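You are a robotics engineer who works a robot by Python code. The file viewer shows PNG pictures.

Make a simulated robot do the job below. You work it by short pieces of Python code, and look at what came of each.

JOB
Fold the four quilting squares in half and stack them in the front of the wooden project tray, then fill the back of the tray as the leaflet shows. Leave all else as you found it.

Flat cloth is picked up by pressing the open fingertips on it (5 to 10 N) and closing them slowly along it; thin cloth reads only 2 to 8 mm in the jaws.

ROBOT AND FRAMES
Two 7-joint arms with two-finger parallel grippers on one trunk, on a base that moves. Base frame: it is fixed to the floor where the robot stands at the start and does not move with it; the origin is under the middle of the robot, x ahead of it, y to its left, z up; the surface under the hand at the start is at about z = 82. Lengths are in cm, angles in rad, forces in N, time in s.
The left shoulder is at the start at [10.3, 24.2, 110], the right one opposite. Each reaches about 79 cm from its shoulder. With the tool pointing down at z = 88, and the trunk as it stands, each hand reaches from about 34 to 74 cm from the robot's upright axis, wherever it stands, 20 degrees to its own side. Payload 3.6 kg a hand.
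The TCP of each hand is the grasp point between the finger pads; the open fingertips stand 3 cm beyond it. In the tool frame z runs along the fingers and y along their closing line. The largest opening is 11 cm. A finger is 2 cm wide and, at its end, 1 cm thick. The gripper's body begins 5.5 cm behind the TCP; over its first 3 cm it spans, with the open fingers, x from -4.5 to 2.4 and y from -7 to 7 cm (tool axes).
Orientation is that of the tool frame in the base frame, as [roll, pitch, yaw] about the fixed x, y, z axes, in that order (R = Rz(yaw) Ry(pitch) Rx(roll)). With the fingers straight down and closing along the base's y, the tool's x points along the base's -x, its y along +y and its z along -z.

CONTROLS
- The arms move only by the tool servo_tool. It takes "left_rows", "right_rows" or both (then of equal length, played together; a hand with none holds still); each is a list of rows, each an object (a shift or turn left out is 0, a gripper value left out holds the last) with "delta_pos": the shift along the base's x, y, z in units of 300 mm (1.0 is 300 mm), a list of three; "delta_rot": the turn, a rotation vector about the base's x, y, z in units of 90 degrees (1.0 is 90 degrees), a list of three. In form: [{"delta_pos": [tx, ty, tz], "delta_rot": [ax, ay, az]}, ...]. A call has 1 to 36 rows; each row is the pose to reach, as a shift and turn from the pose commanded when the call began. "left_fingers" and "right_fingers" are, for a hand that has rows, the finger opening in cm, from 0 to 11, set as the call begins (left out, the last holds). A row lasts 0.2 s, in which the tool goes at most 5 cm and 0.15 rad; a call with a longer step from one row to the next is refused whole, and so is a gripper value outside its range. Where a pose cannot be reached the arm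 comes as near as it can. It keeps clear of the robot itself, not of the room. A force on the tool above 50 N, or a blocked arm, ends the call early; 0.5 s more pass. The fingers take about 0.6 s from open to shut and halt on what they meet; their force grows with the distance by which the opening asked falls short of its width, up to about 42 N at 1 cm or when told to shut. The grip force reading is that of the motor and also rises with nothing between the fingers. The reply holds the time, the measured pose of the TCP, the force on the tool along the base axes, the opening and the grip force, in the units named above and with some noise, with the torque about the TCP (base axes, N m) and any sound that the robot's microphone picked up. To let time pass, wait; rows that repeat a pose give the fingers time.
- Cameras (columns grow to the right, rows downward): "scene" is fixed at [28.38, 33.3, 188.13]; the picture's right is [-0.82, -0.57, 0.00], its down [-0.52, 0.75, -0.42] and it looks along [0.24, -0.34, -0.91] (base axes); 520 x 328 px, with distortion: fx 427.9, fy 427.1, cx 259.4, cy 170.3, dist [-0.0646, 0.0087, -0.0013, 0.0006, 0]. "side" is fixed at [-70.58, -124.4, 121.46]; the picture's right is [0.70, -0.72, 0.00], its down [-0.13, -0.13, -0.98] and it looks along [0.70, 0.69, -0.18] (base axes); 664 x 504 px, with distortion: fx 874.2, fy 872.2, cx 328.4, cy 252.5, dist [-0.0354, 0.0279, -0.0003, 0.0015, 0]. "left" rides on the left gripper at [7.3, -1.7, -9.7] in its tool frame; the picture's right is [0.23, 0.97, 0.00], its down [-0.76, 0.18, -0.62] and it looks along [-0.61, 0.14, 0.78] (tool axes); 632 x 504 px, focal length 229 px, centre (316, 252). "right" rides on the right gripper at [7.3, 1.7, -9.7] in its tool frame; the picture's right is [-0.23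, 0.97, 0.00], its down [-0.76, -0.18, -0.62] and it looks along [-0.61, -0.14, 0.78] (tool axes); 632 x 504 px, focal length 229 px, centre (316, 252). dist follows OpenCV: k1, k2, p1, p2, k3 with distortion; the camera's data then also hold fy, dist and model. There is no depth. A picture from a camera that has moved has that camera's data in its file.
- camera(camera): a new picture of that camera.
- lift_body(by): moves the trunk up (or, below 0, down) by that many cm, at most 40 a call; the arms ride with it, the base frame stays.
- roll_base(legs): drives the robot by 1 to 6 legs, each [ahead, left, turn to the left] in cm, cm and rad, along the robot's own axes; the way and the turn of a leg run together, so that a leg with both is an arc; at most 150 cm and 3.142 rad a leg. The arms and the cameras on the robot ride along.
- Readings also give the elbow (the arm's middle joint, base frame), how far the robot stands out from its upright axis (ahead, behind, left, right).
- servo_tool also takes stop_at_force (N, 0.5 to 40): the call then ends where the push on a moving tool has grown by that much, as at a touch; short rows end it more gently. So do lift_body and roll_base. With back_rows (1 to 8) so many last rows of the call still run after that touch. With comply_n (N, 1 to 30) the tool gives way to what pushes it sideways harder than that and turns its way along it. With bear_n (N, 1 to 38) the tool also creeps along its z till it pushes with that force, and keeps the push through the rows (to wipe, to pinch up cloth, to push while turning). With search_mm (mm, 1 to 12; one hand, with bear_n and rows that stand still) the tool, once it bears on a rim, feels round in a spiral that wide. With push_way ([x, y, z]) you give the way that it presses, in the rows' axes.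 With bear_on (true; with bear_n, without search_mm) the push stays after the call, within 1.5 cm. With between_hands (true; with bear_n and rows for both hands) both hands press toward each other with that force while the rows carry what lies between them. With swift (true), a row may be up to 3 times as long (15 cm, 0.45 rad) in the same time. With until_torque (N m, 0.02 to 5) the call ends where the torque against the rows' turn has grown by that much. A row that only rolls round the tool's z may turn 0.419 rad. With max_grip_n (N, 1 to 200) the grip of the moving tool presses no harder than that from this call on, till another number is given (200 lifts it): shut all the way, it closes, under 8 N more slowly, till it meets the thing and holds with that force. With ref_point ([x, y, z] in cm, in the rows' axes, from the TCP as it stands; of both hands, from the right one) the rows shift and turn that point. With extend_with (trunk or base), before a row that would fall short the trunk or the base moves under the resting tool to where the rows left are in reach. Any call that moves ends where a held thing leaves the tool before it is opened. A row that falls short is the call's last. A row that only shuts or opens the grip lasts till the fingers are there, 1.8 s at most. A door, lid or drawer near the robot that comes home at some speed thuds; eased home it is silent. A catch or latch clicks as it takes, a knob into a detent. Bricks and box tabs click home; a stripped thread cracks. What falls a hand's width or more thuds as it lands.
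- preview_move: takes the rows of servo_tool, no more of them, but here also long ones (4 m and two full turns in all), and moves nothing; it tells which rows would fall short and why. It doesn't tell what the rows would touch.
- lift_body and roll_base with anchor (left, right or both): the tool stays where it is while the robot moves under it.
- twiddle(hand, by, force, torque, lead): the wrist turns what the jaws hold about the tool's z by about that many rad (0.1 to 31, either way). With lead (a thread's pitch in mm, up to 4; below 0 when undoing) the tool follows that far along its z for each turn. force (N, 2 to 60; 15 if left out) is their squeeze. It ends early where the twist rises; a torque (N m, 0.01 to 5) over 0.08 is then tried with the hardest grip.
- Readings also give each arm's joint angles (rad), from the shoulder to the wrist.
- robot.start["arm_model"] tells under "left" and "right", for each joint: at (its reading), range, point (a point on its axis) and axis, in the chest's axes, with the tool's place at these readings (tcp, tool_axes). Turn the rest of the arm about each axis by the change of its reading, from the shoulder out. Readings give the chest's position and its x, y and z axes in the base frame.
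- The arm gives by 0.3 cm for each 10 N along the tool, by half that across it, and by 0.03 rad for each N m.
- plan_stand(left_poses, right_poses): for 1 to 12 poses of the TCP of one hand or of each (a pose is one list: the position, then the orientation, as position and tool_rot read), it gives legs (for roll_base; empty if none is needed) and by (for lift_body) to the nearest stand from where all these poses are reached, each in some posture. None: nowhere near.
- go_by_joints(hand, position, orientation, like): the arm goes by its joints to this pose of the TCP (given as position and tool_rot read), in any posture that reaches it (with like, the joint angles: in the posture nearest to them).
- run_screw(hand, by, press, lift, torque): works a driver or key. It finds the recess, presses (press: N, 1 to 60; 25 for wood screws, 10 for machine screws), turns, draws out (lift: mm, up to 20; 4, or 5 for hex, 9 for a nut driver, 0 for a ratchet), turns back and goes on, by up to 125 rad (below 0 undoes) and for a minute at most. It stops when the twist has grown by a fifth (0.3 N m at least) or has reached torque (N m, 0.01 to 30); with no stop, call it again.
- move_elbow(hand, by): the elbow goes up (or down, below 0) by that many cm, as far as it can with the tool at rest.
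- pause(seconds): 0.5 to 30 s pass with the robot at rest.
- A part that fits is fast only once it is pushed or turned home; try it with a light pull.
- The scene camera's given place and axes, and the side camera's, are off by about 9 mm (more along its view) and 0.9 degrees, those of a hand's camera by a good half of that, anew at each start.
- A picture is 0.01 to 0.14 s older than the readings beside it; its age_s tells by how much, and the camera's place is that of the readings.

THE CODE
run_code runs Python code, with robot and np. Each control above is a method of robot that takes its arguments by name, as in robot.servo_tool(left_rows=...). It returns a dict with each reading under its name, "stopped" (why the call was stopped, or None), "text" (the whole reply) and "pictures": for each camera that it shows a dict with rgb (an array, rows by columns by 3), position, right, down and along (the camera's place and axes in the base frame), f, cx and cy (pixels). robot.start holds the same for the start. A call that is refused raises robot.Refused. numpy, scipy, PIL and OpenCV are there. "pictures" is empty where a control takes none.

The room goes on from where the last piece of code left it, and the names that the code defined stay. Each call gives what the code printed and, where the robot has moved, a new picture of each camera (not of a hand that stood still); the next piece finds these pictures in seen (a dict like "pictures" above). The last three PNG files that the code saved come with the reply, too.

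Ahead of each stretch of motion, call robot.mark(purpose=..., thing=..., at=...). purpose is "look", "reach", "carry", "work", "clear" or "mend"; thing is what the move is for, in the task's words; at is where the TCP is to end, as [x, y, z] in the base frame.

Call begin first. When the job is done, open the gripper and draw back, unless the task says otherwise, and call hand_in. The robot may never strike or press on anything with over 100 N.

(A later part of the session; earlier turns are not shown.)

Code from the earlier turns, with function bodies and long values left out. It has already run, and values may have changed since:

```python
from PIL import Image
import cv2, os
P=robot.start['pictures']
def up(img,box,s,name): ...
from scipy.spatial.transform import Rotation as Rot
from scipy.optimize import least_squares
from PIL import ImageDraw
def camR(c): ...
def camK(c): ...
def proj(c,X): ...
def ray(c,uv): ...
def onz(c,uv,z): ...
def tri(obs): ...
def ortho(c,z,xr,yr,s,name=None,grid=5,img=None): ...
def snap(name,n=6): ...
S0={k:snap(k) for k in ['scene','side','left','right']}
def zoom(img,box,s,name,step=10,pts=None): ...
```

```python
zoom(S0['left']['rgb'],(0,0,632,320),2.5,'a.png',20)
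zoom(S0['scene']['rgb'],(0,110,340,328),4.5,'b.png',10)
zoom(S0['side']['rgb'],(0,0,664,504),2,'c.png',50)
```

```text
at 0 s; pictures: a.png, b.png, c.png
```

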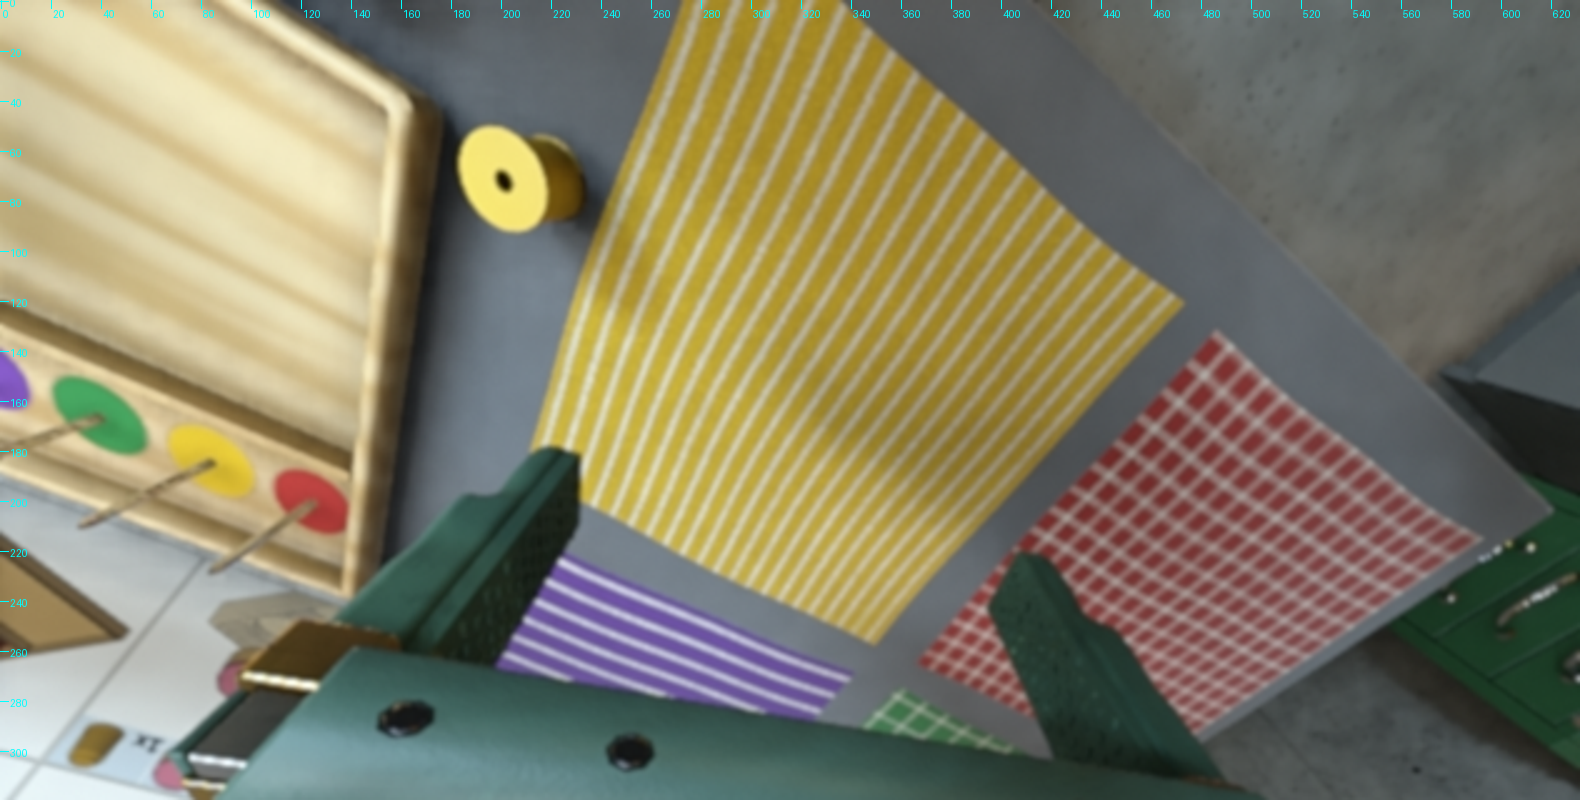

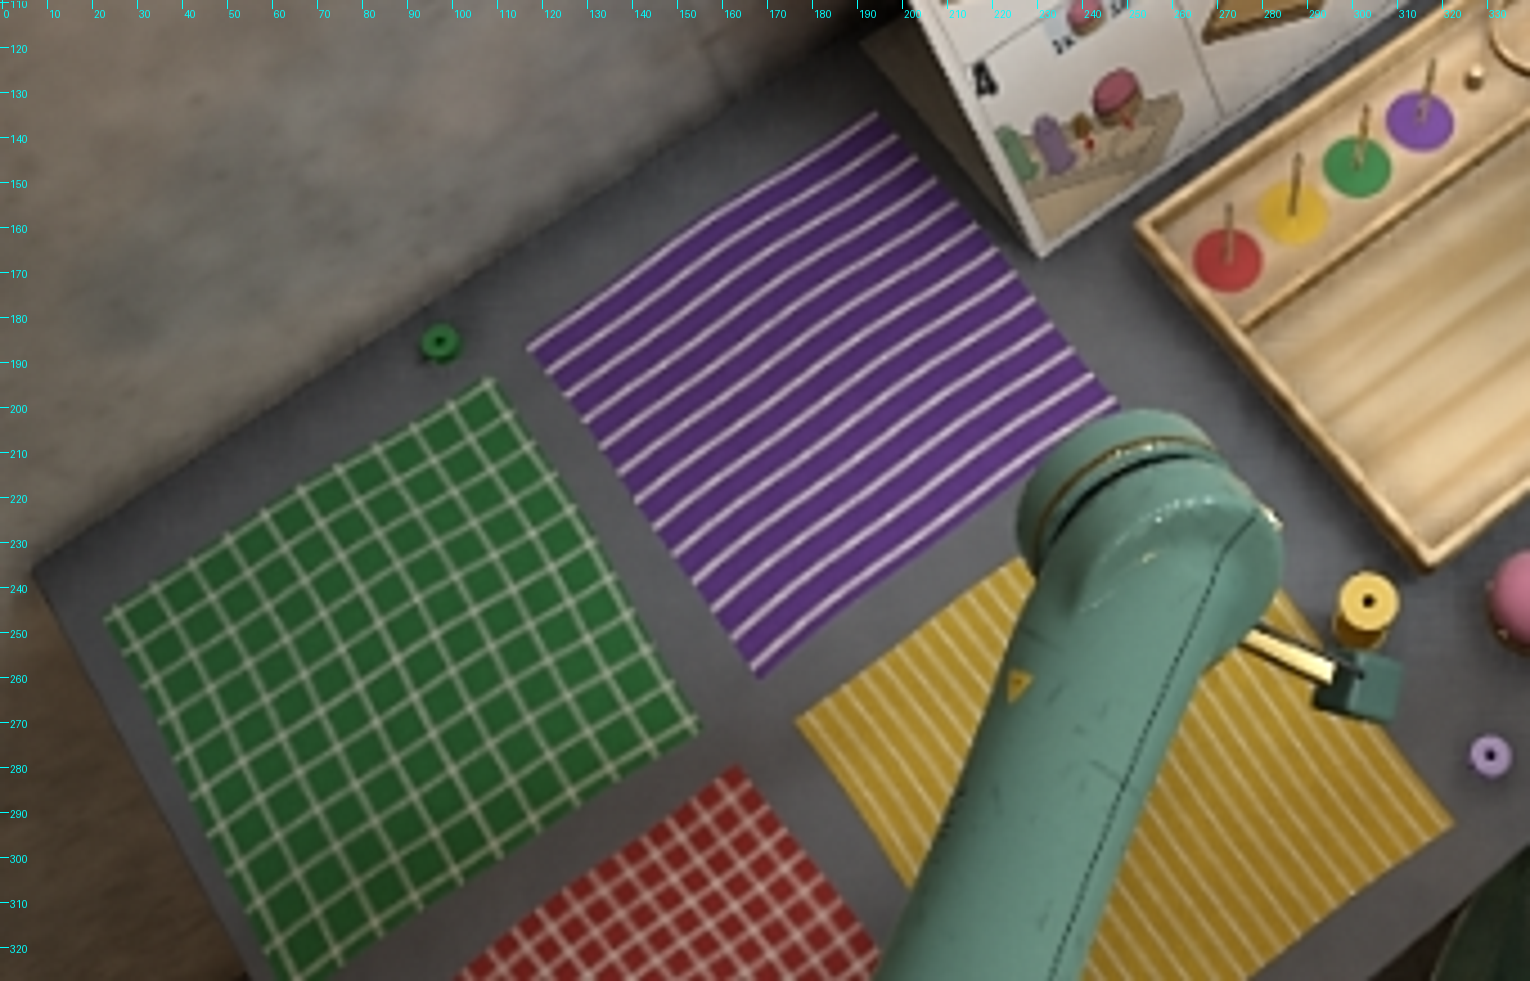

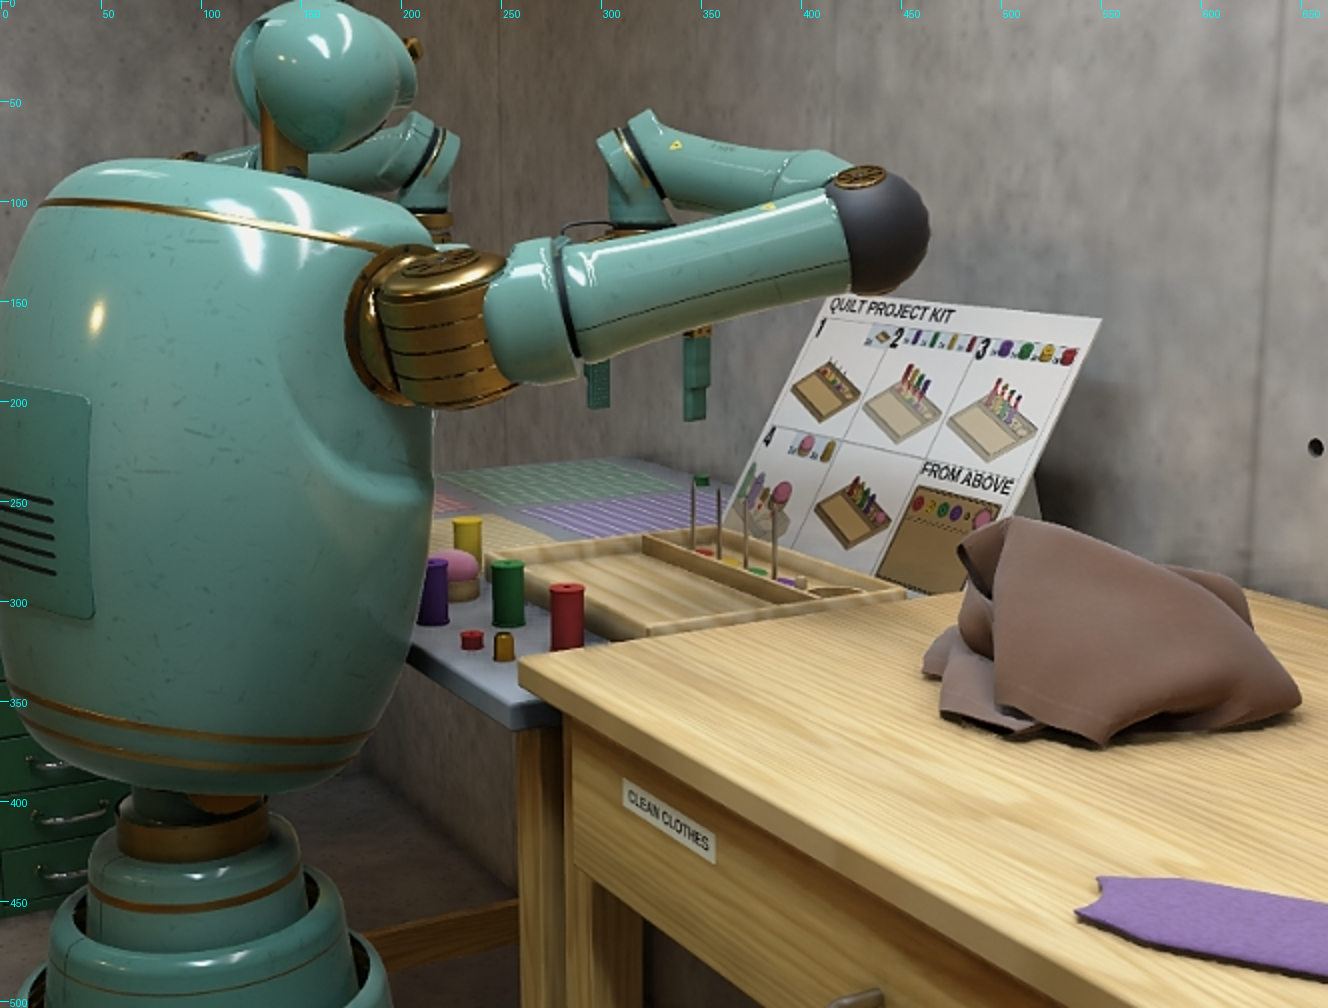

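```python
def Z(p,b,s): return (p[0]/s+b[0]-.5,p[1]/s+b[1]-.5)
OB={'scene':{},'side':{},'right':{},'left':{}}
def add(cam,b,s,**k):
    for n,p in k.items(): OB[cam][n]=Z(p,b,s)
add('scene',(240,85),6,dR=(197,497),dY=(284,433),dG=(369,372),dP=(453,312),tR=(199,423),tY=(292,355),tG=(381,291),tP=(470,229),tT=(527,247),
    sY=(384,951),sG=(835,742),sP=(865,904),sR=(1005,584),bR=(1001,803),th=(1071,714),bY=(703,1102),bP=(547,1157),wFL=(466,884),wFR=(1005,453),wBL=(96,456),wBR=(620,82))
add('scene',(0,110),4.5,bG=(439,341),cGfl=(103,619),cGfr=(491,374),cGnr=(701,733),cPfl=(526,346),cPfr=(877,110),cPnl=(759,681),cYfl=(795,719),cYnr=(1454,825),cRfr=(738,762))
add('side',(190,220),6,tR=(940,118),tY=(1017,145),tG=(1097,172),tP=(1184,202),tT=(1263,411),sY=(262,237),sG=(384,370),sP=(158,366),sR=(562,440),bR=(277,578),th=(372,579),bG=(965,107),
    cGnl=(170,103),cGnr=(385,198),cGfr=(918,148),cGfl=(650,57),cPnl=(408,210),cRfr=(290,205),cYfl=(342,221))
add('right',(140,0),3,dP=(497,711),dG=(593,715),dY=(687,718),dR=(781,721),tP=(493,815),tG=(606,816),tY=(718,817),tR=(830,819),sY=(1283,223),wFR=(63,171),wFL=(1060,231),cYfr=(1015,597),cPnl=(1453,682),tT=(411,723))
add('left',(0,0),2.5,dG=(100,415),dY=(211,461),dR=(313,502),tY=(80,526),tR=(211,572),sY=(504,180),wFL=(390,108),cYnl=(1185,301),cYfl=(876,646),cRnr=(1216,329),cRfr=(918,662),cRnl=(1484,539),cPnl=(853,672),cGnr=(901,688))
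names=sorted({n for c in OB for n in OB[c]})
def grp(n): return n[0] if n not in('tT','th') else n
groups=sorted({grp(n) for n in names})
z0={'b':83,'c':82,'d':82.6,'s':87.5,'t':89.5,'tT':84,'th':84.5,'w':84.5}
def adj(c,p):
    c=dict(c); R=camR(c)@Rot.from_rotvec(p[3:]).as_matrix().T
    c['position']=np.asarray(c['position'])+p[:3]; c['right'],c['down'],c['along']=R; return c
cams=list(OB)
x0=np.r_[np.zeros(24),[z0[g] for g in groups]]
for n in names:
    c=[k for k in ['scene','right','left','side'] if n in OB[k]][0]
    x0=np.r_[x0,onz(S0[c],OB[c][n],z0[grp(n)])[:2]]
def unpack(x):
    C={k:adj(S0[k],x[6*i:6*i+6]) for i,k in enumerate(cams)}
    zz=dict(zip(groups,x[24:24+len(groups)])); o=24+len(groups)
    return C,{n:np.r_[x[o+2*i:o+2*i+2],zz[grp(n)]] for i,n in enumerate(names)}
def res(x):
    C,X=unpack(x); r=[]
    for i,k in enumerate(cams):
        for n,uv in OB[k].items(): r+=list((proj(C[k],X[n])-uv)/(1.0 if (k=='side' and n[0]=='c') else .5))
        sp,sr=(.6,.01) if k in('scene','side') else (.4,.006)
        r+=list(x[6*i:6*i+3]/sp)+list(x[6*i+3:6*i+6]/sr)
    return np.array(r)
sol=least_squares(res,x0,loss='soft_l1'); C0,X0=unpack(sol.x)
np.set_printoptions(precision=2,suppress=True,linewidth=170)
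print(sol.cost,len(res(sol.x)))
for i,k in enumerate(cams): print(k,sol.x[6*i:6*i+3],np.degrees(sol.x[6*i+3:6*i+6]))
d=X0['wFL']-X0['wFR']; TH=np.arctan2(d[1],d[0])-np.pi/2; print('tray angle',np.degrees(TH))
RT=Rot.from_euler('z',TH).as_matrix()
for n in names: print(n,X0[n],X0[n]@RT,[ (k[:2],np.round(proj(C0[k],X0[n])-OB[k][n],1).tolist()) for k in cams if n in OB[k]])
```

```text
26.93637363652391 180
scene [ 0.38  0.05 -2.57] [ 0.47 -0.04  0.97]
side [-0.56 -0.17 -0.26] [-0.23  0.15  0.29]
right [-0.13  0.47  0.21] [ 0.04 -0.1  -0.36]
left [ 0.18 -0.34  0.2 ] [-0.02 -0.04  0.67]
tray angle -16.004195471809314
bG [88.07 24.65 83.31] [77.86 47.97 83.31] [('sc', [-0.0, -0.1]), ('si', [-0.1, -0.0])]
bP [26.18  9.1  83.31] [22.66 15.96 83.31] [('sc', [-0.0, -0.0])]
bR [ 18.52 -14.41  83.31] [21.78 -8.75 83.31] [('sc', [-0.1, -0.1]), ('si', [-0.1, 0.1])]
bY [22.28  3.64 83.31] [20.41  9.64 83.31] [('sc', [-0.0, -0.0])]
cGfl [92.38 48.04 82.08] [75.55 71.65 82.08] [('sc', [0.0, 0.2]), ('si', [1.1, 0.5])]
cGfr [84.78 24.24 82.08] [74.81 46.68 82.08] [('sc', [0.0, -0.0]), ('si', [-0.1, -0.3])]
cGnl [69.39 54.76 82.08] [51.6  71.77 82.08] [('si', [-0.0, 0.0])]
cGnr [61.11 32.48 82.08] [49.79 48.07 82.08] [('sc', [0.1, -0.7]), ('si', [-5.0, -0.4]), ('le', [0.2, 0.1])]
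cPfl [84.33 21.75 82.08] [75.06 44.15 82.08] [('sc', [0.0, -0.0])]
cPfr [77.57 -2.48 82.08] [75.25 19.   82.08] [('sc', [0.0, 0.0])]
cPnl [60.39 28.48 82.08] [50.19 44.03 82.08] [('sc', [0.2, -0.6]), ('si', [-0.1, 0.2]), ('ri', [-0.1, -0.1]), ('le', [0.5, 0.2])]
cRfr [58.3  32.71 82.08] [47.03 47.52 82.08] [('sc', [0.0, 0.6]), ('si', [1.2, -0.1]), ('le', [-0.1, 0.0])]
cRnl [40.36 63.37 82.08] [21.32 72.04 82.08] [('le', [-0.0, -0.0])]
cRnr [34.05 39.04 82.08] [21.97 46.91 82.08] [('le', [-0.0, 0.0])]
cYfl [57.5  29.14 82.08] [47.24 43.87 82.08] [('sc', [-0.5, 0.2]), ('si', [-0.4, -0.3]), ('le', [-0.3, -0.3])]
cYfr [49.93  5.18 82.08] [46.57 18.75 82.08] [('ri', [-0.0, -0.0])]
cYnl [33.35 36.75 82.08] [21.92 44.52 82.08] [('le', [0.0, 0.0])]
cYnr [25.75 13.01 82.08] [21.16 19.6  82.08] [('sc', [-0.0, 0.0])]
dG [ 51.16 -15.75  83.34] [53.52 -1.04 83.34] [('sc', [0.1, 0.3]), ('ri', [-0.0, -0.0]), ('le', [-0.1, 0.1])]
dP [ 49.78 -20.57  83.34] [53.52 -6.04 83.34] [('sc', [0.1, 0.1]), ('ri', [-0.0, 0.1])]
dR [53.88 -6.22 83.34] [53.51  8.87 83.34] [('sc', [-0.0, 0.2]), ('ri', [-0.1, 0.3]), ('le', [0.1, -0.2])]
dY [ 52.54 -11.02  83.34] [53.54  3.9  83.34] [('sc', [0.0, 0.2]), ('ri', [-0.1, 0.3]), ('le', [0.1, -0.1])]
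sG [ 25.66 -10.78  87.54] [27.64 -3.28 87.54] [('sc', [-0.0, 0.0]), ('si', [0.0, 0.0])]
sP [21.37 -5.61 87.54] [22.09  0.5  87.54] [('sc', [-0.0, -0.2]), ('si', [-0.2, -0.1])]
sR [ 23.32 -20.99  87.54] [ 28.2  -13.75  87.54] [('sc', [-0.1, 0.0]), ('si', [-0.0, 0.2])]
sY [35.72  7.06 87.54] [32.39 16.64 87.54] [('sc', [-0.0, 0.1]), ('si', [0.1, 0.1]), ('ri', [0.1, 0.1]), ('le', [-0.1, -0.1])]
tG [ 51.31 -15.74  90.79] [53.66 -0.98 90.79] [('sc', [-0.0, -0.0]), ('si', [0.6, -0.5]), ('ri', [0.1, -0.5])]
tP [ 49.96 -20.5   90.79] [53.68 -5.93 90.79] [('sc', [-0.2, -0.2]), ('si', [0.4, -1.3]), ('ri', [0.1, -1.3])]
tR [53.91 -6.19 90.79] [53.53  8.91 90.79] [('sc', [0.2, 0.0]), ('si', [-0.2, 0.6]), ('ri', [-0.0, 0.4]), ('le', [0.0, -0.0])]
tT [ 48.64 -24.68  84.73] [ 53.56 -10.32  84.73] [('sc', [0.1, -0.1]), ('si', [-0.6, 0.4]), ('ri', [-0.1, 0.5])]
tY [ 52.58 -10.99  90.79] [53.57  3.93 90.79] [('sc', [0.1, 0.2]), ('si', [0.1, -0.0]), ('ri', [-0.0, -0.0]), ('le', [-0.0, 0.1])]
th [ 18.01 -19.14  84.29] [ 22.59 -13.43  84.29] [('sc', [0.0, 0.1]), ('si', [0.1, -0.0])]
wBL [58.15 -4.61 85.15] [57.16 11.6  85.15] [('sc', [0.0, -0.0])]
wBR [ 49.75 -34.46  85.15] [ 57.32 -19.41  85.15] [('sc', [0.0, -0.0])]
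wFL [34.76  2.19 85.15] [32.81 11.69 85.15] [('sc', [-0.2, 0.0]), ('ri', [-0.1, -0.2]), ('le', [-0.1, 0.2])]
wFR [ 26.13 -27.93  85.15] [ 32.81 -19.64  85.15] [('sc', [0.0, -0.3]), ('ri', [0.0, -0.1])]
at 0 s; pictures: none, as the robot has not moved
```

```python
def T(p): return np.asarray(p,float)@RT      # base -> table
def B(p): return np.asarray(p,float)@RT.T    # table -> base
sc,sd,cl,cr=C0['scene'],C0['side'],C0['left'],C0['right']
X,e=tri([(sc,Z((80,428),(170,0),6)),(sd,Z((385,68),(350,135),6))]); print('leaflet TL',T(X),e)
print('leaflet BL',T(onz(sc,Z((368,1005),(170,0),6),82)),'BR',T(onz(sc,Z((1060,525),(170,0),6),82)),'back foot',T(onz(sc,Z((128,712),(170,0),6),82)))
print('leaflet TR',T(onz(sd,Z((1207,146),(350,135),6),X[2])))
print('table back left',T(onz(sc,Z((33,570),(0,110),4.5),82)),'back',T(onz(sc,Z((600,165),(0,110),4.5),82)),'front left',T(onz(cl,Z((1553,510),(0,0),2.5),82)),'front',T(onz(cl,Z((1030,0),(0,0),2.5),82)))
for z in (84.5,85,85.15): print('divider',z,T(onz(cr,Z((200,651),(140,0),3),z)),T(onz(cr,Z((805,672),(140,0),3),z)),T(onz(sd,Z((790,288),(190,220),6),z)))
print('divider foot',T(onz(cr,Z((215,630),(140,0),3),83.3)),T(onz(cr,Z((795,649),(140,0),3),83.3)))
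for z in (0,40,80): print('cabinet',z,T(onz(cl,Z((1442,372),(0,0),2.5),z)),T(onz(cl,Z((1400,615),(0,0),2.5),z)))
print('cushion',tri([(sc,Z((614,946),(240,85),6)),(sd,Z((226,380),(190,220),6))]))
for key in ['gripper','fingers','grip']:
    try:
        r=robot.preview_move(left_rows=[{'delta_pos':[0,0,0.01],key:0.5}]); print(key,r['text'])
    except Exception as ex: print(key,'refused',ex)
r=robot.preview_move(left_rows=[{'delta_pos':[0,0,0.01]}]); print(r)
print([a for a in dir(robot) if not a.startswith('_')])
```

```text
leaflet TL [ 75.55  17.35 108.39] [array([0.1, 0.6]), array([ 0.5, -0.4])]
leaflet BL [60.93 17.05 82.  ] BR [ 60.8  -24.69  82.  ] back foot [80.12 16.89 82.  ]
leaflet TR [ 76.9  -23.04 108.39]
table back left [80.76 73.68 82.  ] back [82.68 34.48 82.  ] front left [18.25 73.52 82.  ] front [18.22 30.87 82.  ]
divider 84.5 [ 49.95 -19.97  84.5 ] [49.77  8.68 84.5 ] [50.62 13.89 84.5 ]
divider 85 [ 49.65 -19.71  85.  ] [49.48  8.43 85.  ] [49.47 11.8  85.  ]
divider 85.15 [ 49.56 -19.63  85.15] [49.39  8.36 85.15] [49.12 11.17 85.15]
divider foot [ 49.47 -19.59  83.3 ] [49.21  8.4  83.3 ]
cabinet 0 [ -7.7  145.07   0.  ] [ 26.96 198.48   0.  ]
cabinet 40 [  4.57 103.09  40.  ] [ 27.05 137.72  40.  ]
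cabinet 80 [16.85 61.1  80.  ] [27.14 76.96 80.  ]
cushion (array([28.68,  0.65, 84.87]), [array([-0.3, -0.8]), array([-1. ,  0.2])])
gripper refused a row must be an object with the names that the interface gives
fingers refused a row must be an object with the names that the interface gives
grip refused a row must be an object with the names that the interface gives
{'stopped': None, 'text': 'every row is in reach', 'every row is in reach': '', 'pictures': {}}
['Refused', 'start']
at 0 s; pictures: scene, side
```

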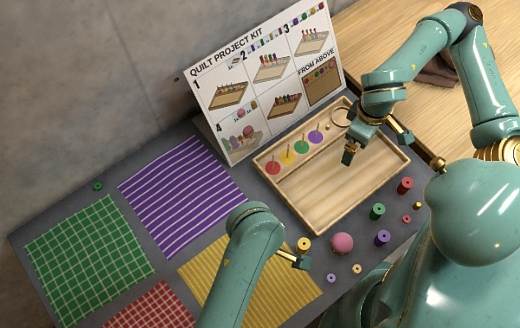

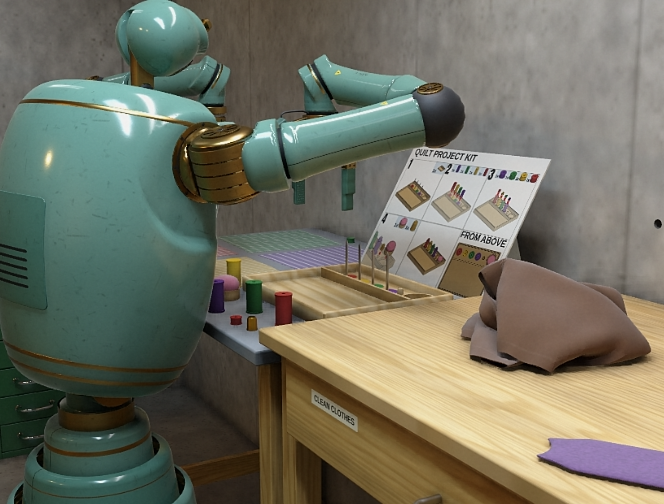

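```python
from scipy.spatial.transform import Slerp
from scipy.interpolate import CubicSpline, PchipInterpolator
ST=dict(robot.start)
def upd(r):
    global ST
    ST.update({k:v for k,v in r.items() if k!='pictures'}); return r
def pose(h): return np.array(ST[h+'_position'],float),Rot.from_euler('xyz',ST[h+'_tool_rot'])
RTr=Rot.from_euler('z',TH)
DOWN=Rot.from_matrix(np.diag([-1.,1,-1]))
def ori(yaw=0,lean=0,side=0):
    # table-frame orientation; yaw about z (deg); lean>0: fingertips point away from robot; side>0: fingertips point to +v
    return RTr*Rot.from_euler('x',side,degrees=True)*Rot.from_euler('y',-lean,degrees=True)*Rot.from_euler('z',yaw,degrees=True)*DOWN
def row(p0,R0,p,R): return {'delta_pos':((np.asarray(p)-p0)/30).tolist(),'delta_rot':((R*R0.inv()).as_rotvec()/(np.pi/2)).tolist()}
def prev(stand,**W):
    # W[hand]=list of (table pos, base-frame Rot); stand=(u,v,heading rel. table) or None
    bx,by,bh=ST['robot x, y, heading']; kw={}
    for h,L in W.items():
        p0,R0=pose(h); rows=[]
        for p,R in L:
            p=B(p)
            if stand is not None:
                s=B([stand[0],stand[1],0]); Q=Rot.from_euler('z',bh-(TH+np.radians(stand[2])))
                p=Q.apply(p-s)+[bx,by,0]; R=Q*R
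            rows.append(row(p0,R0,p,R))
        kw[h+'_rows']=rows
    return robot.preview_move(**kw)['text']
O=ori(-90)
def seq(uc,vc,hw=8.5):
    pts=[(uc,vc,92,0),(uc,vc,85,0),(uc,vc,105,0),(44,vc,105,0),(46,-3.9,104,0),(46,-3.9,98,0),(36,-3.9,87,20),(36,-3.9,100,0)]
    return dict(left=[((u,v+hw,z),ori(-90,l)) for u,v,z,l in pts],right=[((u,v-hw,z),ori(-90,l)) for u,v,z,l in pts])
for st in [(-6,14,0),(-3,14,0),(-9,14,0)]:
    print(st,'Y',prev(st,**seq(34.2,31.7)))
    print(st,'P',prev(st,**seq(62.7,31.6)))
```

```text
(-6, 14, 0) Y every row is in reach
(-6, 14, 0) P right hand would fall short: row 1, 2, 3, 4 (row 1: joint 2 at its end (1 is at the shoulder); short by 7.0 cm and 0.262 rad; another posture of the arm reaches the last pose; with extend_with the robot looks for a place from which the rows are in reach)
(-3, 14, 0) Y right hand would fall short: row 7 (row 7: joint 4 at its end (1 is at the shoulder); short by 1.6 cm and 0.035 rad; another posture of the arm reaches the last pose; with extend_with the robot looks for a place from which the rows are in reach)
(-3, 14, 0) P right hand would fall short: row 1, 2, 3, 4, 7 (row 1: joint 2 at its end (1 is at the shoulder); short by 4.2 cm and 0.157 rad; another posture of the arm reaches the last pose; with extend_with the robot looks for a place from which the rows are in reach)
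(-9, 14, 0) Y every row is in reach
(-9, 14, 0) P left hand would fall short: row 1, 2, 3 (row 1: the arm is stretched; short by 1.0 cm and 0.035 rad; another posture of the arm reaches the last pose; with extend_with the robot looks for a place from which the rows are in reach)
right hand would fall short: row 1, 2, 3, 4 (row 1: joint 2 at its end (1 is at the shoulder); short by 9.7 cm and 0.349 rad; another posture of the arm reaches the last pose; with extend_with the robot looks for a place from which the rows are in reach)
at 0 s; pictures: scene, side
```

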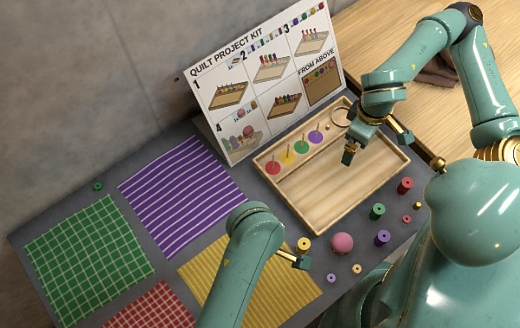

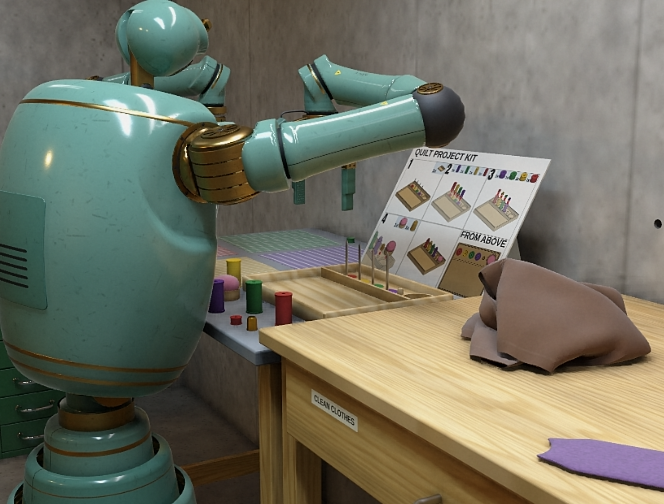

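```python
import re
def short(t): return re.sub(r'; another posture.*?\)|; with extend_with.*?\)',')',t).replace('\n',' | ')
def seqpick(uc,vc,hw=8.5):
    pts=[(uc,vc,92,0),(uc,vc,85,0),(uc,vc,105,0),(46,vc,105,0)]
    return dict(left=[((u,v+hw,z),ori(-90,l)) for u,v,z,l in pts],right=[((u,v-hw,z),ori(-90,l)) for u,v,z,l in pts])
def seqlay(hw=8.5,l=20):
    pts=[(46,-3.9,104,0),(46,-3.9,98,0),(36,-3.9,87,l),(36,-3.9,100,0)]
    return dict(left=[((u,v+hw,z),ori(-90,l)) for u,v,z,l in pts],right=[((u,v-hw,z),ori(-90,l)) for u,v,z,l in pts])
for u in (-6,-3):
    for v in (19,23,27): print((u,v),'P',short(prev((u,v,0),**seqpick(62.7,31.6))))
for u in (-9,-6):
    for v in (14,19,23,27): print((u,v),'lay',short(prev((u,v,0),**seqlay(l=25))))
for v in (36,40,45): print((-6,v),'R',short(prev((-6,v,0),**seqpick(34.3,59.7))))
```

```text
(-6, 19) P right hand would fall short: row 1, 2, 3, 4 (row 1: the arm is stretched; short by 4.6 cm and 0.175 rad)
(-6, 23) P right hand would fall short: row 1, 2, 3, 4 (row 1: the arm is stretched; short by 2.8 cm and 0.122 rad)
(-6, 27) P left hand would fall short: row 3 (row 3: the arm is stretched; short by 2.5 cm and 0.0 rad) | right hand would fall short: row 1, 2, 3 (row 1: the arm is stretched; short by 1.3 cm and 0.052 rad)
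(-3, 19) P right hand would fall short: row 1, 2, 3 (row 1: the arm is stretched; short by 1.7 cm and 0.07 rad)
(-3, 23) P right hand would fall short: row 3 (row 3: the arm is stretched; short by 8.0 cm and 0.0 rad)
(-3, 27) P every row is in reach
(-9, 14) lay every row is in reach
(-9, 19) lay left hand would fall short: row 1, 2 (row 1: joint 2 at its end (1 is at the shoulder); short by 1.7 cm and 0.07 rad; the last pose is in reach with the trunk moved by 5.0 cm)
(-9, 23) lay left hand would fall short: row 1, 2, 3 (row 1: joint 2 at its end (1 is at the shoulder); short by 4.9 cm and 0.175 rad; no clear posture reaches the last pose from here; it does with the base -7.1 cm ahead and -7.1 to the left; it does with the tool turned by [-0.192, 0.192, 0.0] rad about the base axes)
(-9, 27) lay left hand would fall short: row 1, 2, 3, 4 (row 1: joint 2 at its end (1 is at the shoulder); short by 8.5 cm and 0.297 rad; no clear posture reaches the last pose from here; it does with the base 0.0 cm ahead and -10.0 to the left and the trunk moved by -15.0)
(-6, 14) lay every row is in reach
(-6, 19) lay every row is in reach
(-6, 23) lay left hand would fall short: row 1, 2, 3 (row 1: joint 2 at its end (1 is at the shoulder); short by 3.3 cm and 0.122 rad; the last pose is in reach with the trunk moved by 10.0 cm)
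(-6, 27) lay left hand would fall short: row 1, 2, 3, 4 (row 1: joint 2 at its end (1 is at the shoulder); short by 6.9 cm and 0.244 rad; no clear posture reaches the last pose from here; it does with the base 0.0 cm ahead and -10.0 to the left and the trunk moved by 15.0; it does with the tool turned by [-0.367, 0.367, 0.0] rad about the base axes)
(-6, 36) R every row is in reach
(-6, 40) R every row is in reach
(-6, 45) R every row is in reach
at 0 s; pictures: scene, side
```

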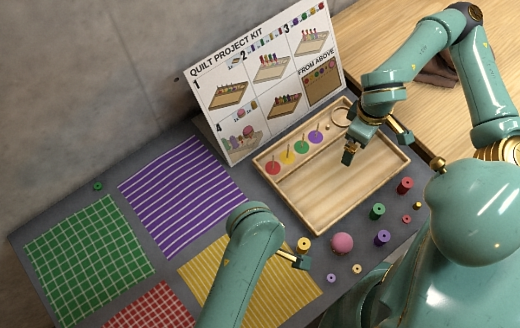

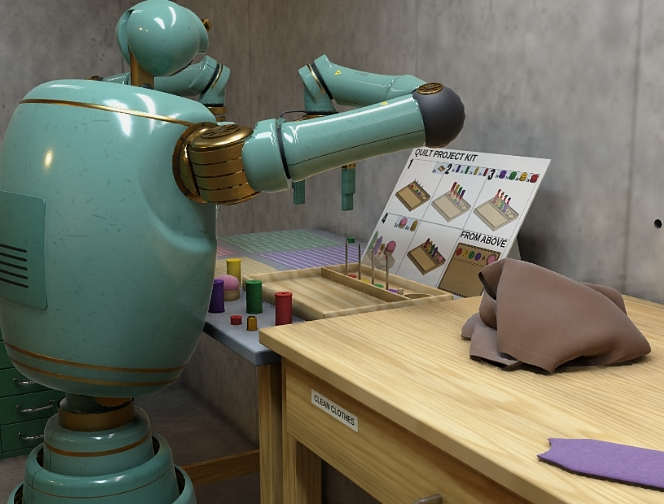

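```python
def brief(r):
    s=f"t={r.get('time_s')} stop={r.get('stopped')}"
    for h in('left','right'):
        if h+'_position' in r:
            s+=f"\n {h}: T{T(r[h+'_position'])} F{T(r[h+'_contact_force'])} w={r[h+'_grip_width']} g={r[h+'_gripper_force']} el{T(r[h+'_elbow'])} q={r[h+'_joint angles']}"
    b=r.get('robot x, y, heading')
    if b is not None: s+=f"\n base T{T([b[0],b[1],0])[:2]} {np.degrees(b[2]-TH):.2f} chest z {r['chest position'][2]}"
    extra=[l for l in r['text'].split('\n') if not any(l.startswith(k) for k in('left_','right_','time_s','trunk travel','robot x','stands out','chest'))]
    print(s,'\n',extra)
def drive(u,v,hd=0,**k):
    bx,by,bh=ST['robot x, y, heading']; d=B([u,v,0])-[bx,by,0]; th=TH+np.radians(hd)-bh
    l=Rot.from_euler('z',-(bh+th/2)).apply(d)/np.sinc(th/2/np.pi)
    r=upd(robot.roll_base(legs=[[float(l[0]),float(l[1]),float(th)]],**k)); brief(r); return r
robot.mark(purpose='reach',thing='yellow quilting square',at=B([34.2,40.2,85]).tolist())
r=drive(-7,14)
```

```text
t=1.9 stop=None
 left: T[ 33.44  33.3  103.95] F[-0.22  0.04 -0.1 ] w=11.0 g=0.1 el[ 23.81  60.3  119.09] q=[2.225, 0.869, -1.585, 2.171, 2.662, -2.053, 2.005]
 right: T[ 30.81  -2.15 102.93] F[-0.55 -0.26  0.1 ] w=11.0 g=0.0 el[ 25.97 -30.34 116.91] q=[2.082, 0.798, -1.424, 2.253, -1.92, 2.115, -2.374]
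 base T[-7.1  14.33] -0.21 chest z 110.4 
 []
at 2 s; pictures: scene, right, left, side
```

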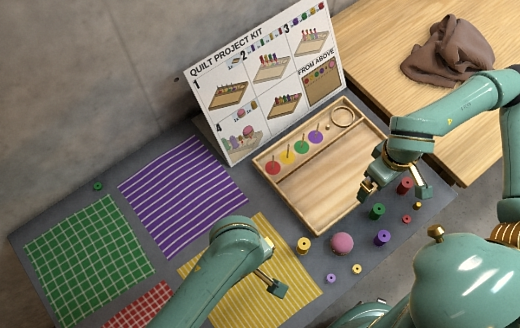

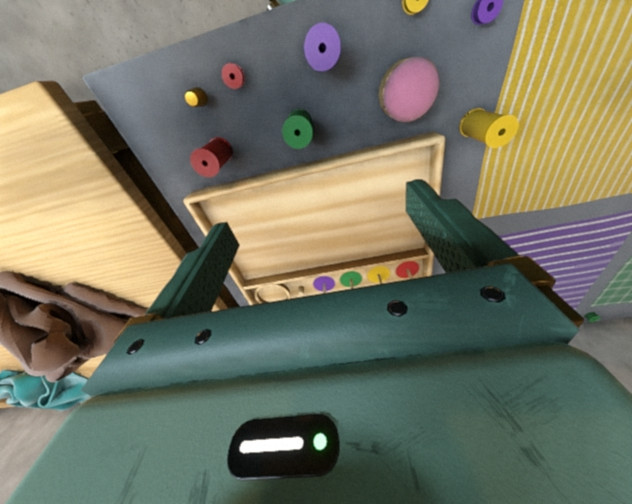

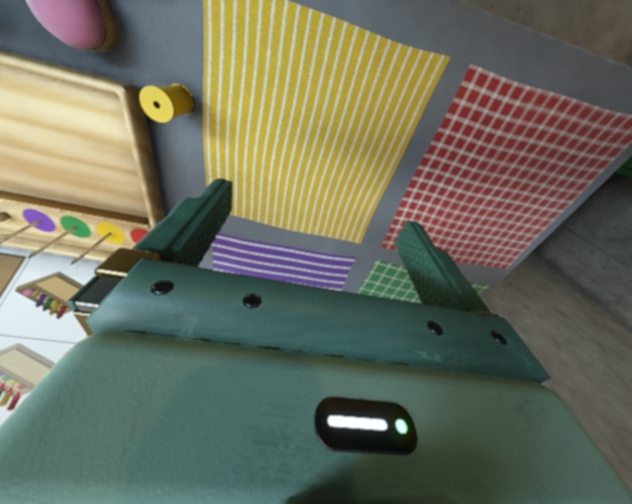

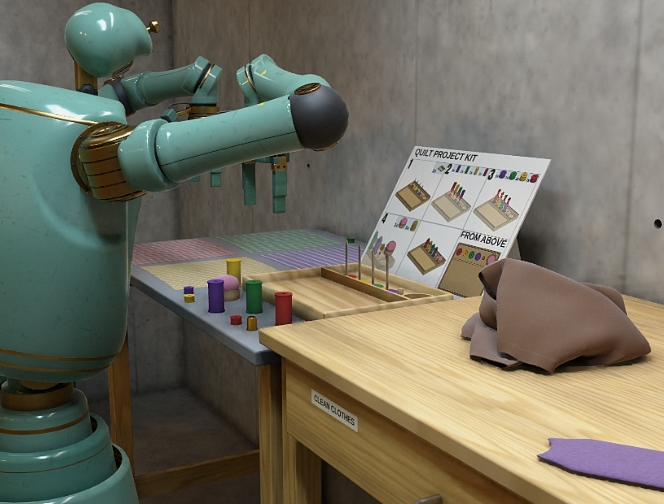

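```python
# carry the fitted corrections along in each camera's own axes
CORR={}
for k in cams:
    Ra,Rb=camR(S0[k]),camR(C0[k]); CORR[k]=(Rb@Ra.T, Ra@(C0[k]['position']-S0[k]['position']))
def fix(k,c):
    c=dict(c); R=camR(c); dR,dp=CORR[k]; c['raw']=(np.array(c['position'],float),R)
    c['position']=np.asarray(c['position'])+R.T@dp; c['right'],c['down'],c['along']=dR@R; return c
def toT(c):
    c=dict(c)
    for a in('position','right','down','along'): c[a]=T(c[a])
    return c
LOG=[]
def look(k,n=4):
    raw=snap(k,n); c=toT(fix(k,raw)); c['name']=k; c['rawcam']={a:b for a,b in raw.items() if a!='rgb'}; c['st']=dict(ST); LOG.append(c); return c
V1={k:look(k) for k in cams}
ortho(V1['scene'],82.1,(15,85),(-25,78),13,'a.png')
ortho(V1['left'],82.1,(15,60),(5,78),18,'b.png')
ortho(V1['right'],82.1,(15,60),(-25,48),18,'c.png')
```

```text
at 2 s; pictures: a.png, b.png, c.png
```

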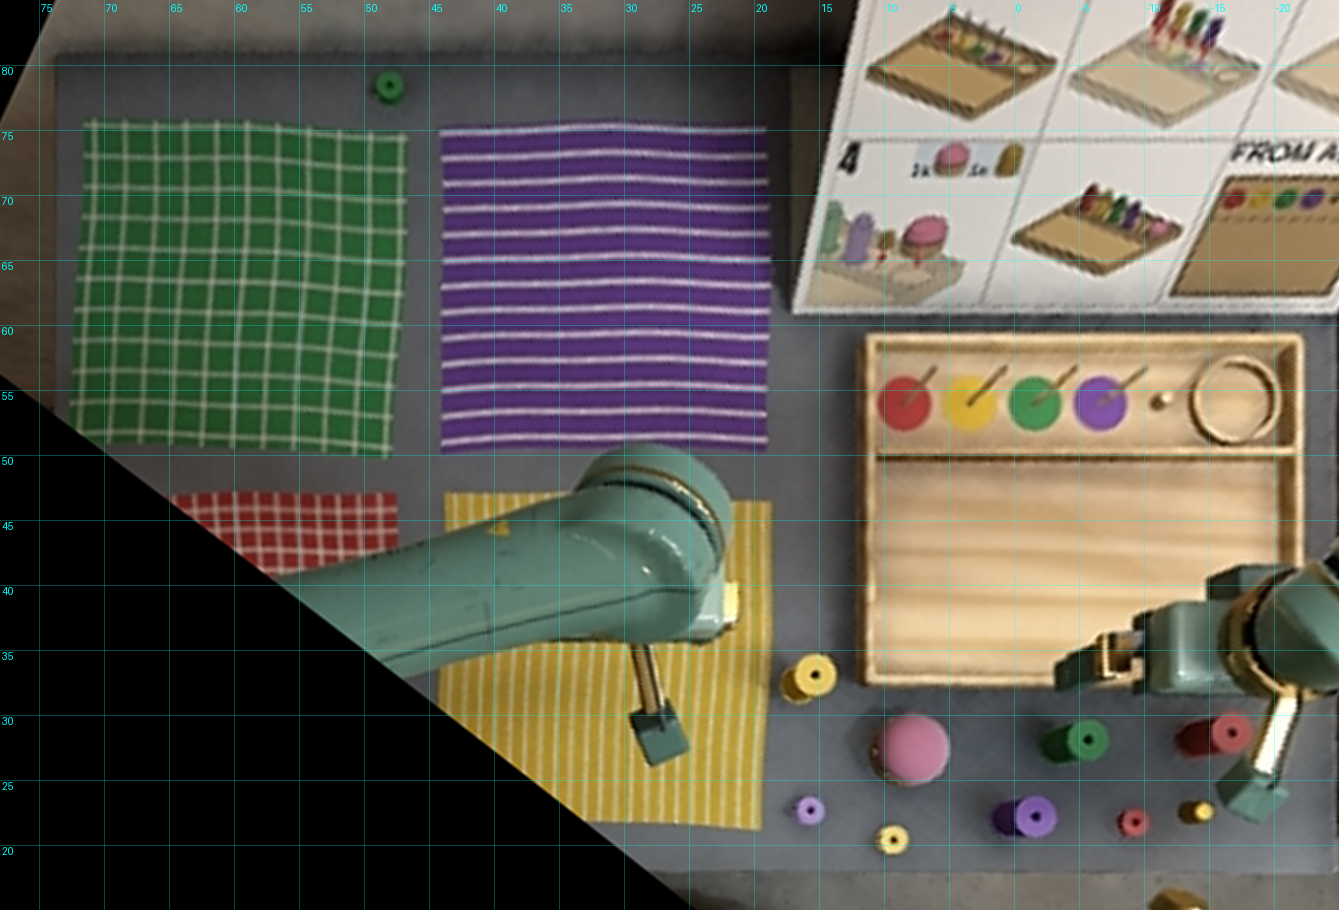

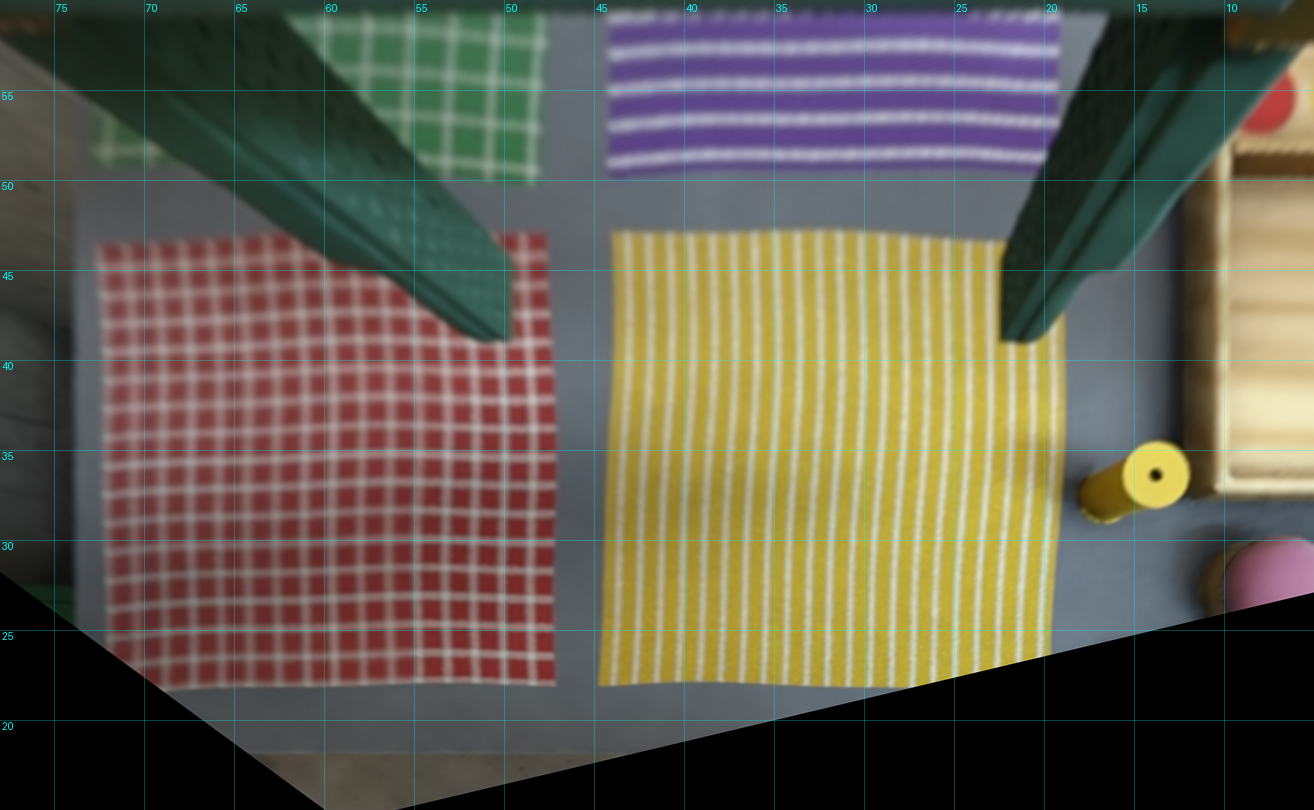

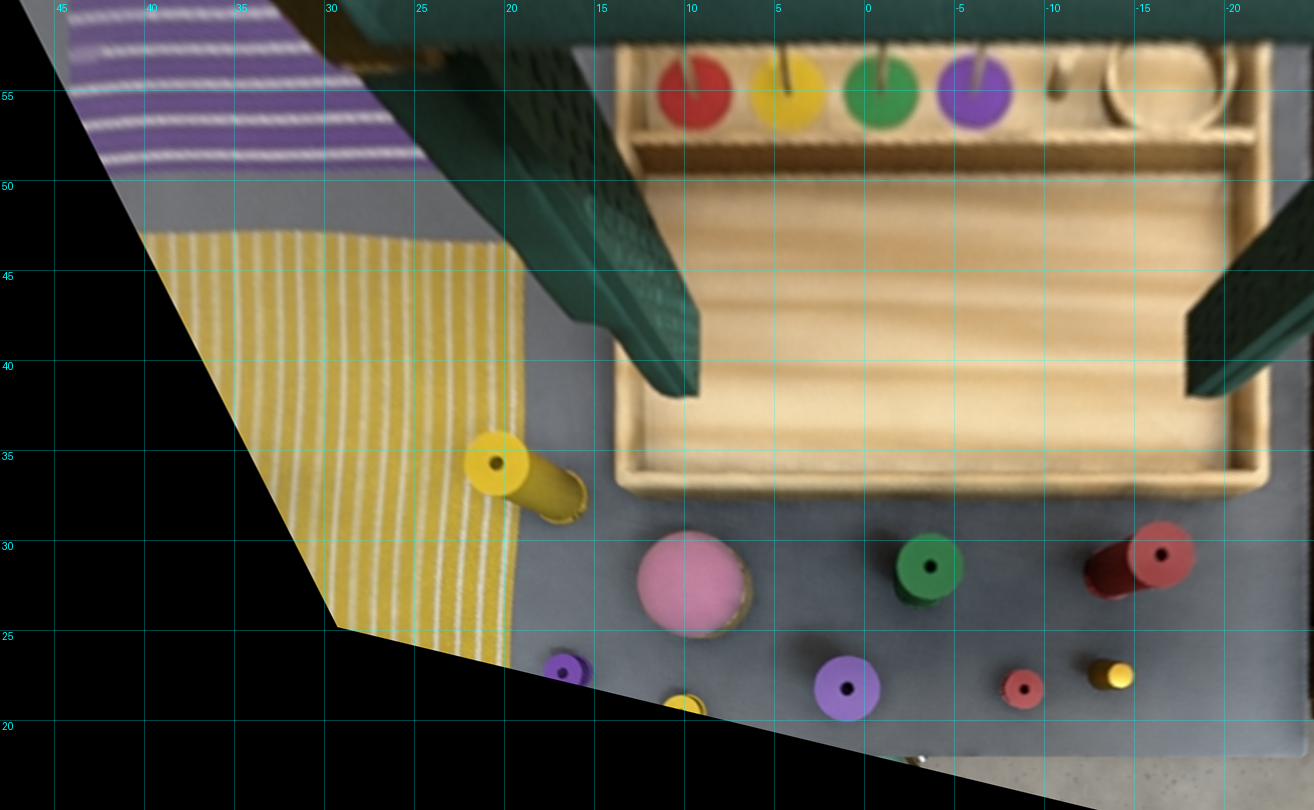

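```python
def path(h,W,start=None):
    # dense smooth path through table-frame waypoints [(pos,Rot or None)], equal parameter for all hands
    p0,R0=pose(h) if start is None else start
    Ps=[T(p0)]+[np.asarray(w[0],float) for w in W]; Rs=[R0]
    for w in W: Rs.append(Rs[-1] if w[1] is None else w[1])
    return np.array(Ps),Rs
def plan(speed=18,rs=.62,ease=True,hold=0,**W):
    D={h:path(h,w) for h,w in W.items()}; n=len(next(iter(W.values())))
    seg=np.array([max(max(np.linalg.norm(P[i+1]-P[i])/speed,(R[i+1]*R[i].inv()).magnitude()/rs,.02) for P,R in D.values()) for i in range(n)])
    tk=np.r_[0,np.cumsum(seg)]; td=np.linspace(0,tk[-1],400); F={}
    for h,(P,R) in D.items():
        rv=np.array([(r*R[0].inv()).as_rotvec() for r in R])
        F[h]=(PchipInterpolator(tk,P),PchipInterpolator(tk,rv))
    dur=np.zeros(399)
    for h,(fp,fr) in F.items():
        dur=np.maximum(dur,np.maximum(np.linalg.norm(np.diff(fp(td),axis=0),axis=1)/speed,np.linalg.norm(np.diff(fr(td),axis=0),axis=1)/rs))
    cum=np.r_[0,np.cumsum(dur+1e-7)]; Tt=cum[-1]
    a=min(.4,Tt) if ease else 0; N=max(1,int(np.ceil((Tt+a)/.2))); t=np.arange(1,N+1)/N*(Tt+a)
    s=np.where(t<a,t*t/(2*a+1e-9),np.where(t>Tt,Tt-(Tt+a-t)**2/(2*a+1e-9),t-a/2)) if ease else t
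    tt=np.interp(s,cum,td); tt[-1]=tk[-1]; out={}
    for h,(fp,fr) in F.items():
        p0,R0=pose(h)
        rows=[{'delta_pos':((B(fp(x))-p0)/30).tolist(),'delta_rot':(fr(x)/(np.pi/2)).tolist()} for x in tt]
        out[h+'_rows']=rows+[rows[-1]]*hold
    return out
def go(rows,check=True,**k):
    if check:
        t=robot.preview_move(**rows)['text']
        if 'every row is in reach' not in t: print('NOT MOVED:',t); return None
    r=upd(robot.servo_tool(**rows,**k)); brief(r); return r
def still(n,*hs): return {h+'_rows':[{'delta_pos':[0,0,0]}]*n for h in hs}
OY=ori(-91.5)
rows=plan(left=[((34.5,39.5,97),ori(-80)),((34.6,40.2,91),OY),((34.6,40.2,85.9),OY)],right=[((33.7,20.5,97),ori(-80)),((34.05,23.2,91),OY),((34.05,23.2,85.9),OY)])
print(len(rows['left_rows']))
r=go(rows,left_fingers=4.0,right_fingers=4.0)
```

```text
17
t=6.3 stop=None
 left: T[34.55 40.17 85.94] F[-0.15  0.16  0.1 ] w=4.04 g=0.2 el[ 19.07  64.45 102.31] q=[1.279, 1.068, -1.147, 2.234, 2.058, -2.08, 0.209]
 right: T[34.01 23.18 85.99] F[-0.29 -0.08  0.4 ] w=4.04 g=0.0 el[ 33.58  -5.75 103.7 ] q=[1.597, -0.044, -1.524, 1.627, -2.44, 2.007, -0.552]
 base T[-7.11 14.34] -0.21 chest z 110.4 
 ["left joints allow a turn about the tool's z of: [3.665, -2.793]", "right joints allow a turn about the tool's z of: [3.84, -2.618]"]
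at 6 s; pictures: scene, right, left, side
```

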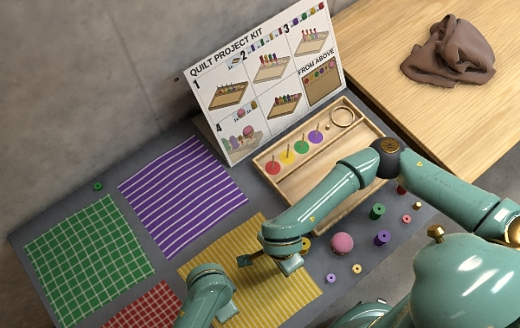

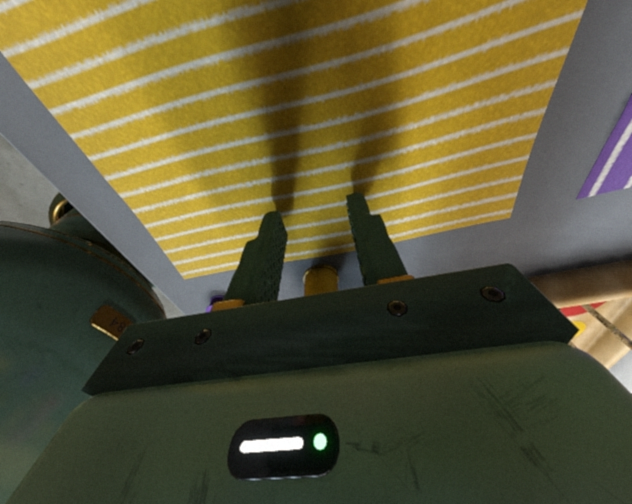

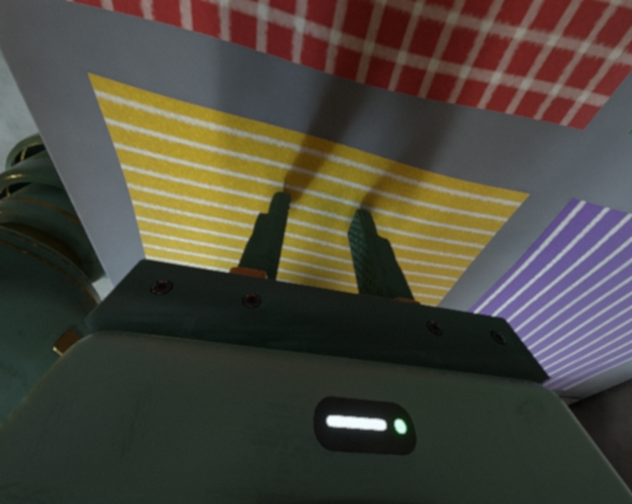

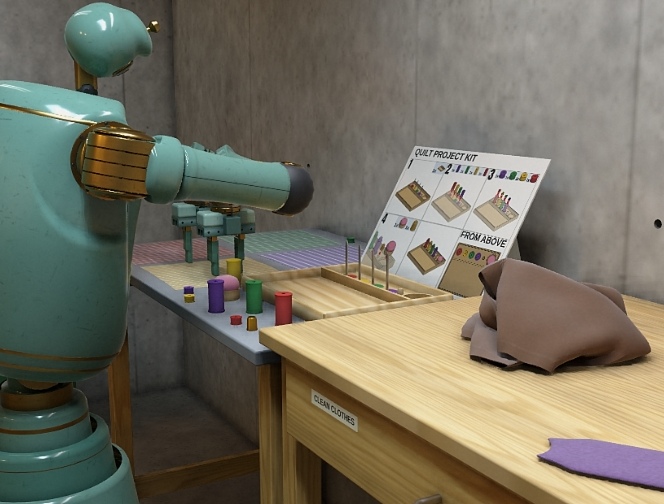

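```python
L=look('left'); R_=look('right')
print(onz(L,[(88,72),(530,194)],82.15)); print(onz(R_,[(183,279),(512,217)],82.15))
for c,h in((L,'left'),(R_,'right')):
    p,R=pose(h); tips=[T(p+R.apply([x,y,3])) for x in(1,-1) for y in(-3,-2,2,3)]
    zoom(c['rgb'],(200,140,440,320),5,h+'.png',20,proj(c,np.array(tips)))
```

```text
[[22.17 44.94 82.15]
 [47.2  44.14 82.15]]
[[21.75 19.91 82.15]
 [47.31 19.28 82.15]]
at 6 s; pictures: left.png, right.png
```

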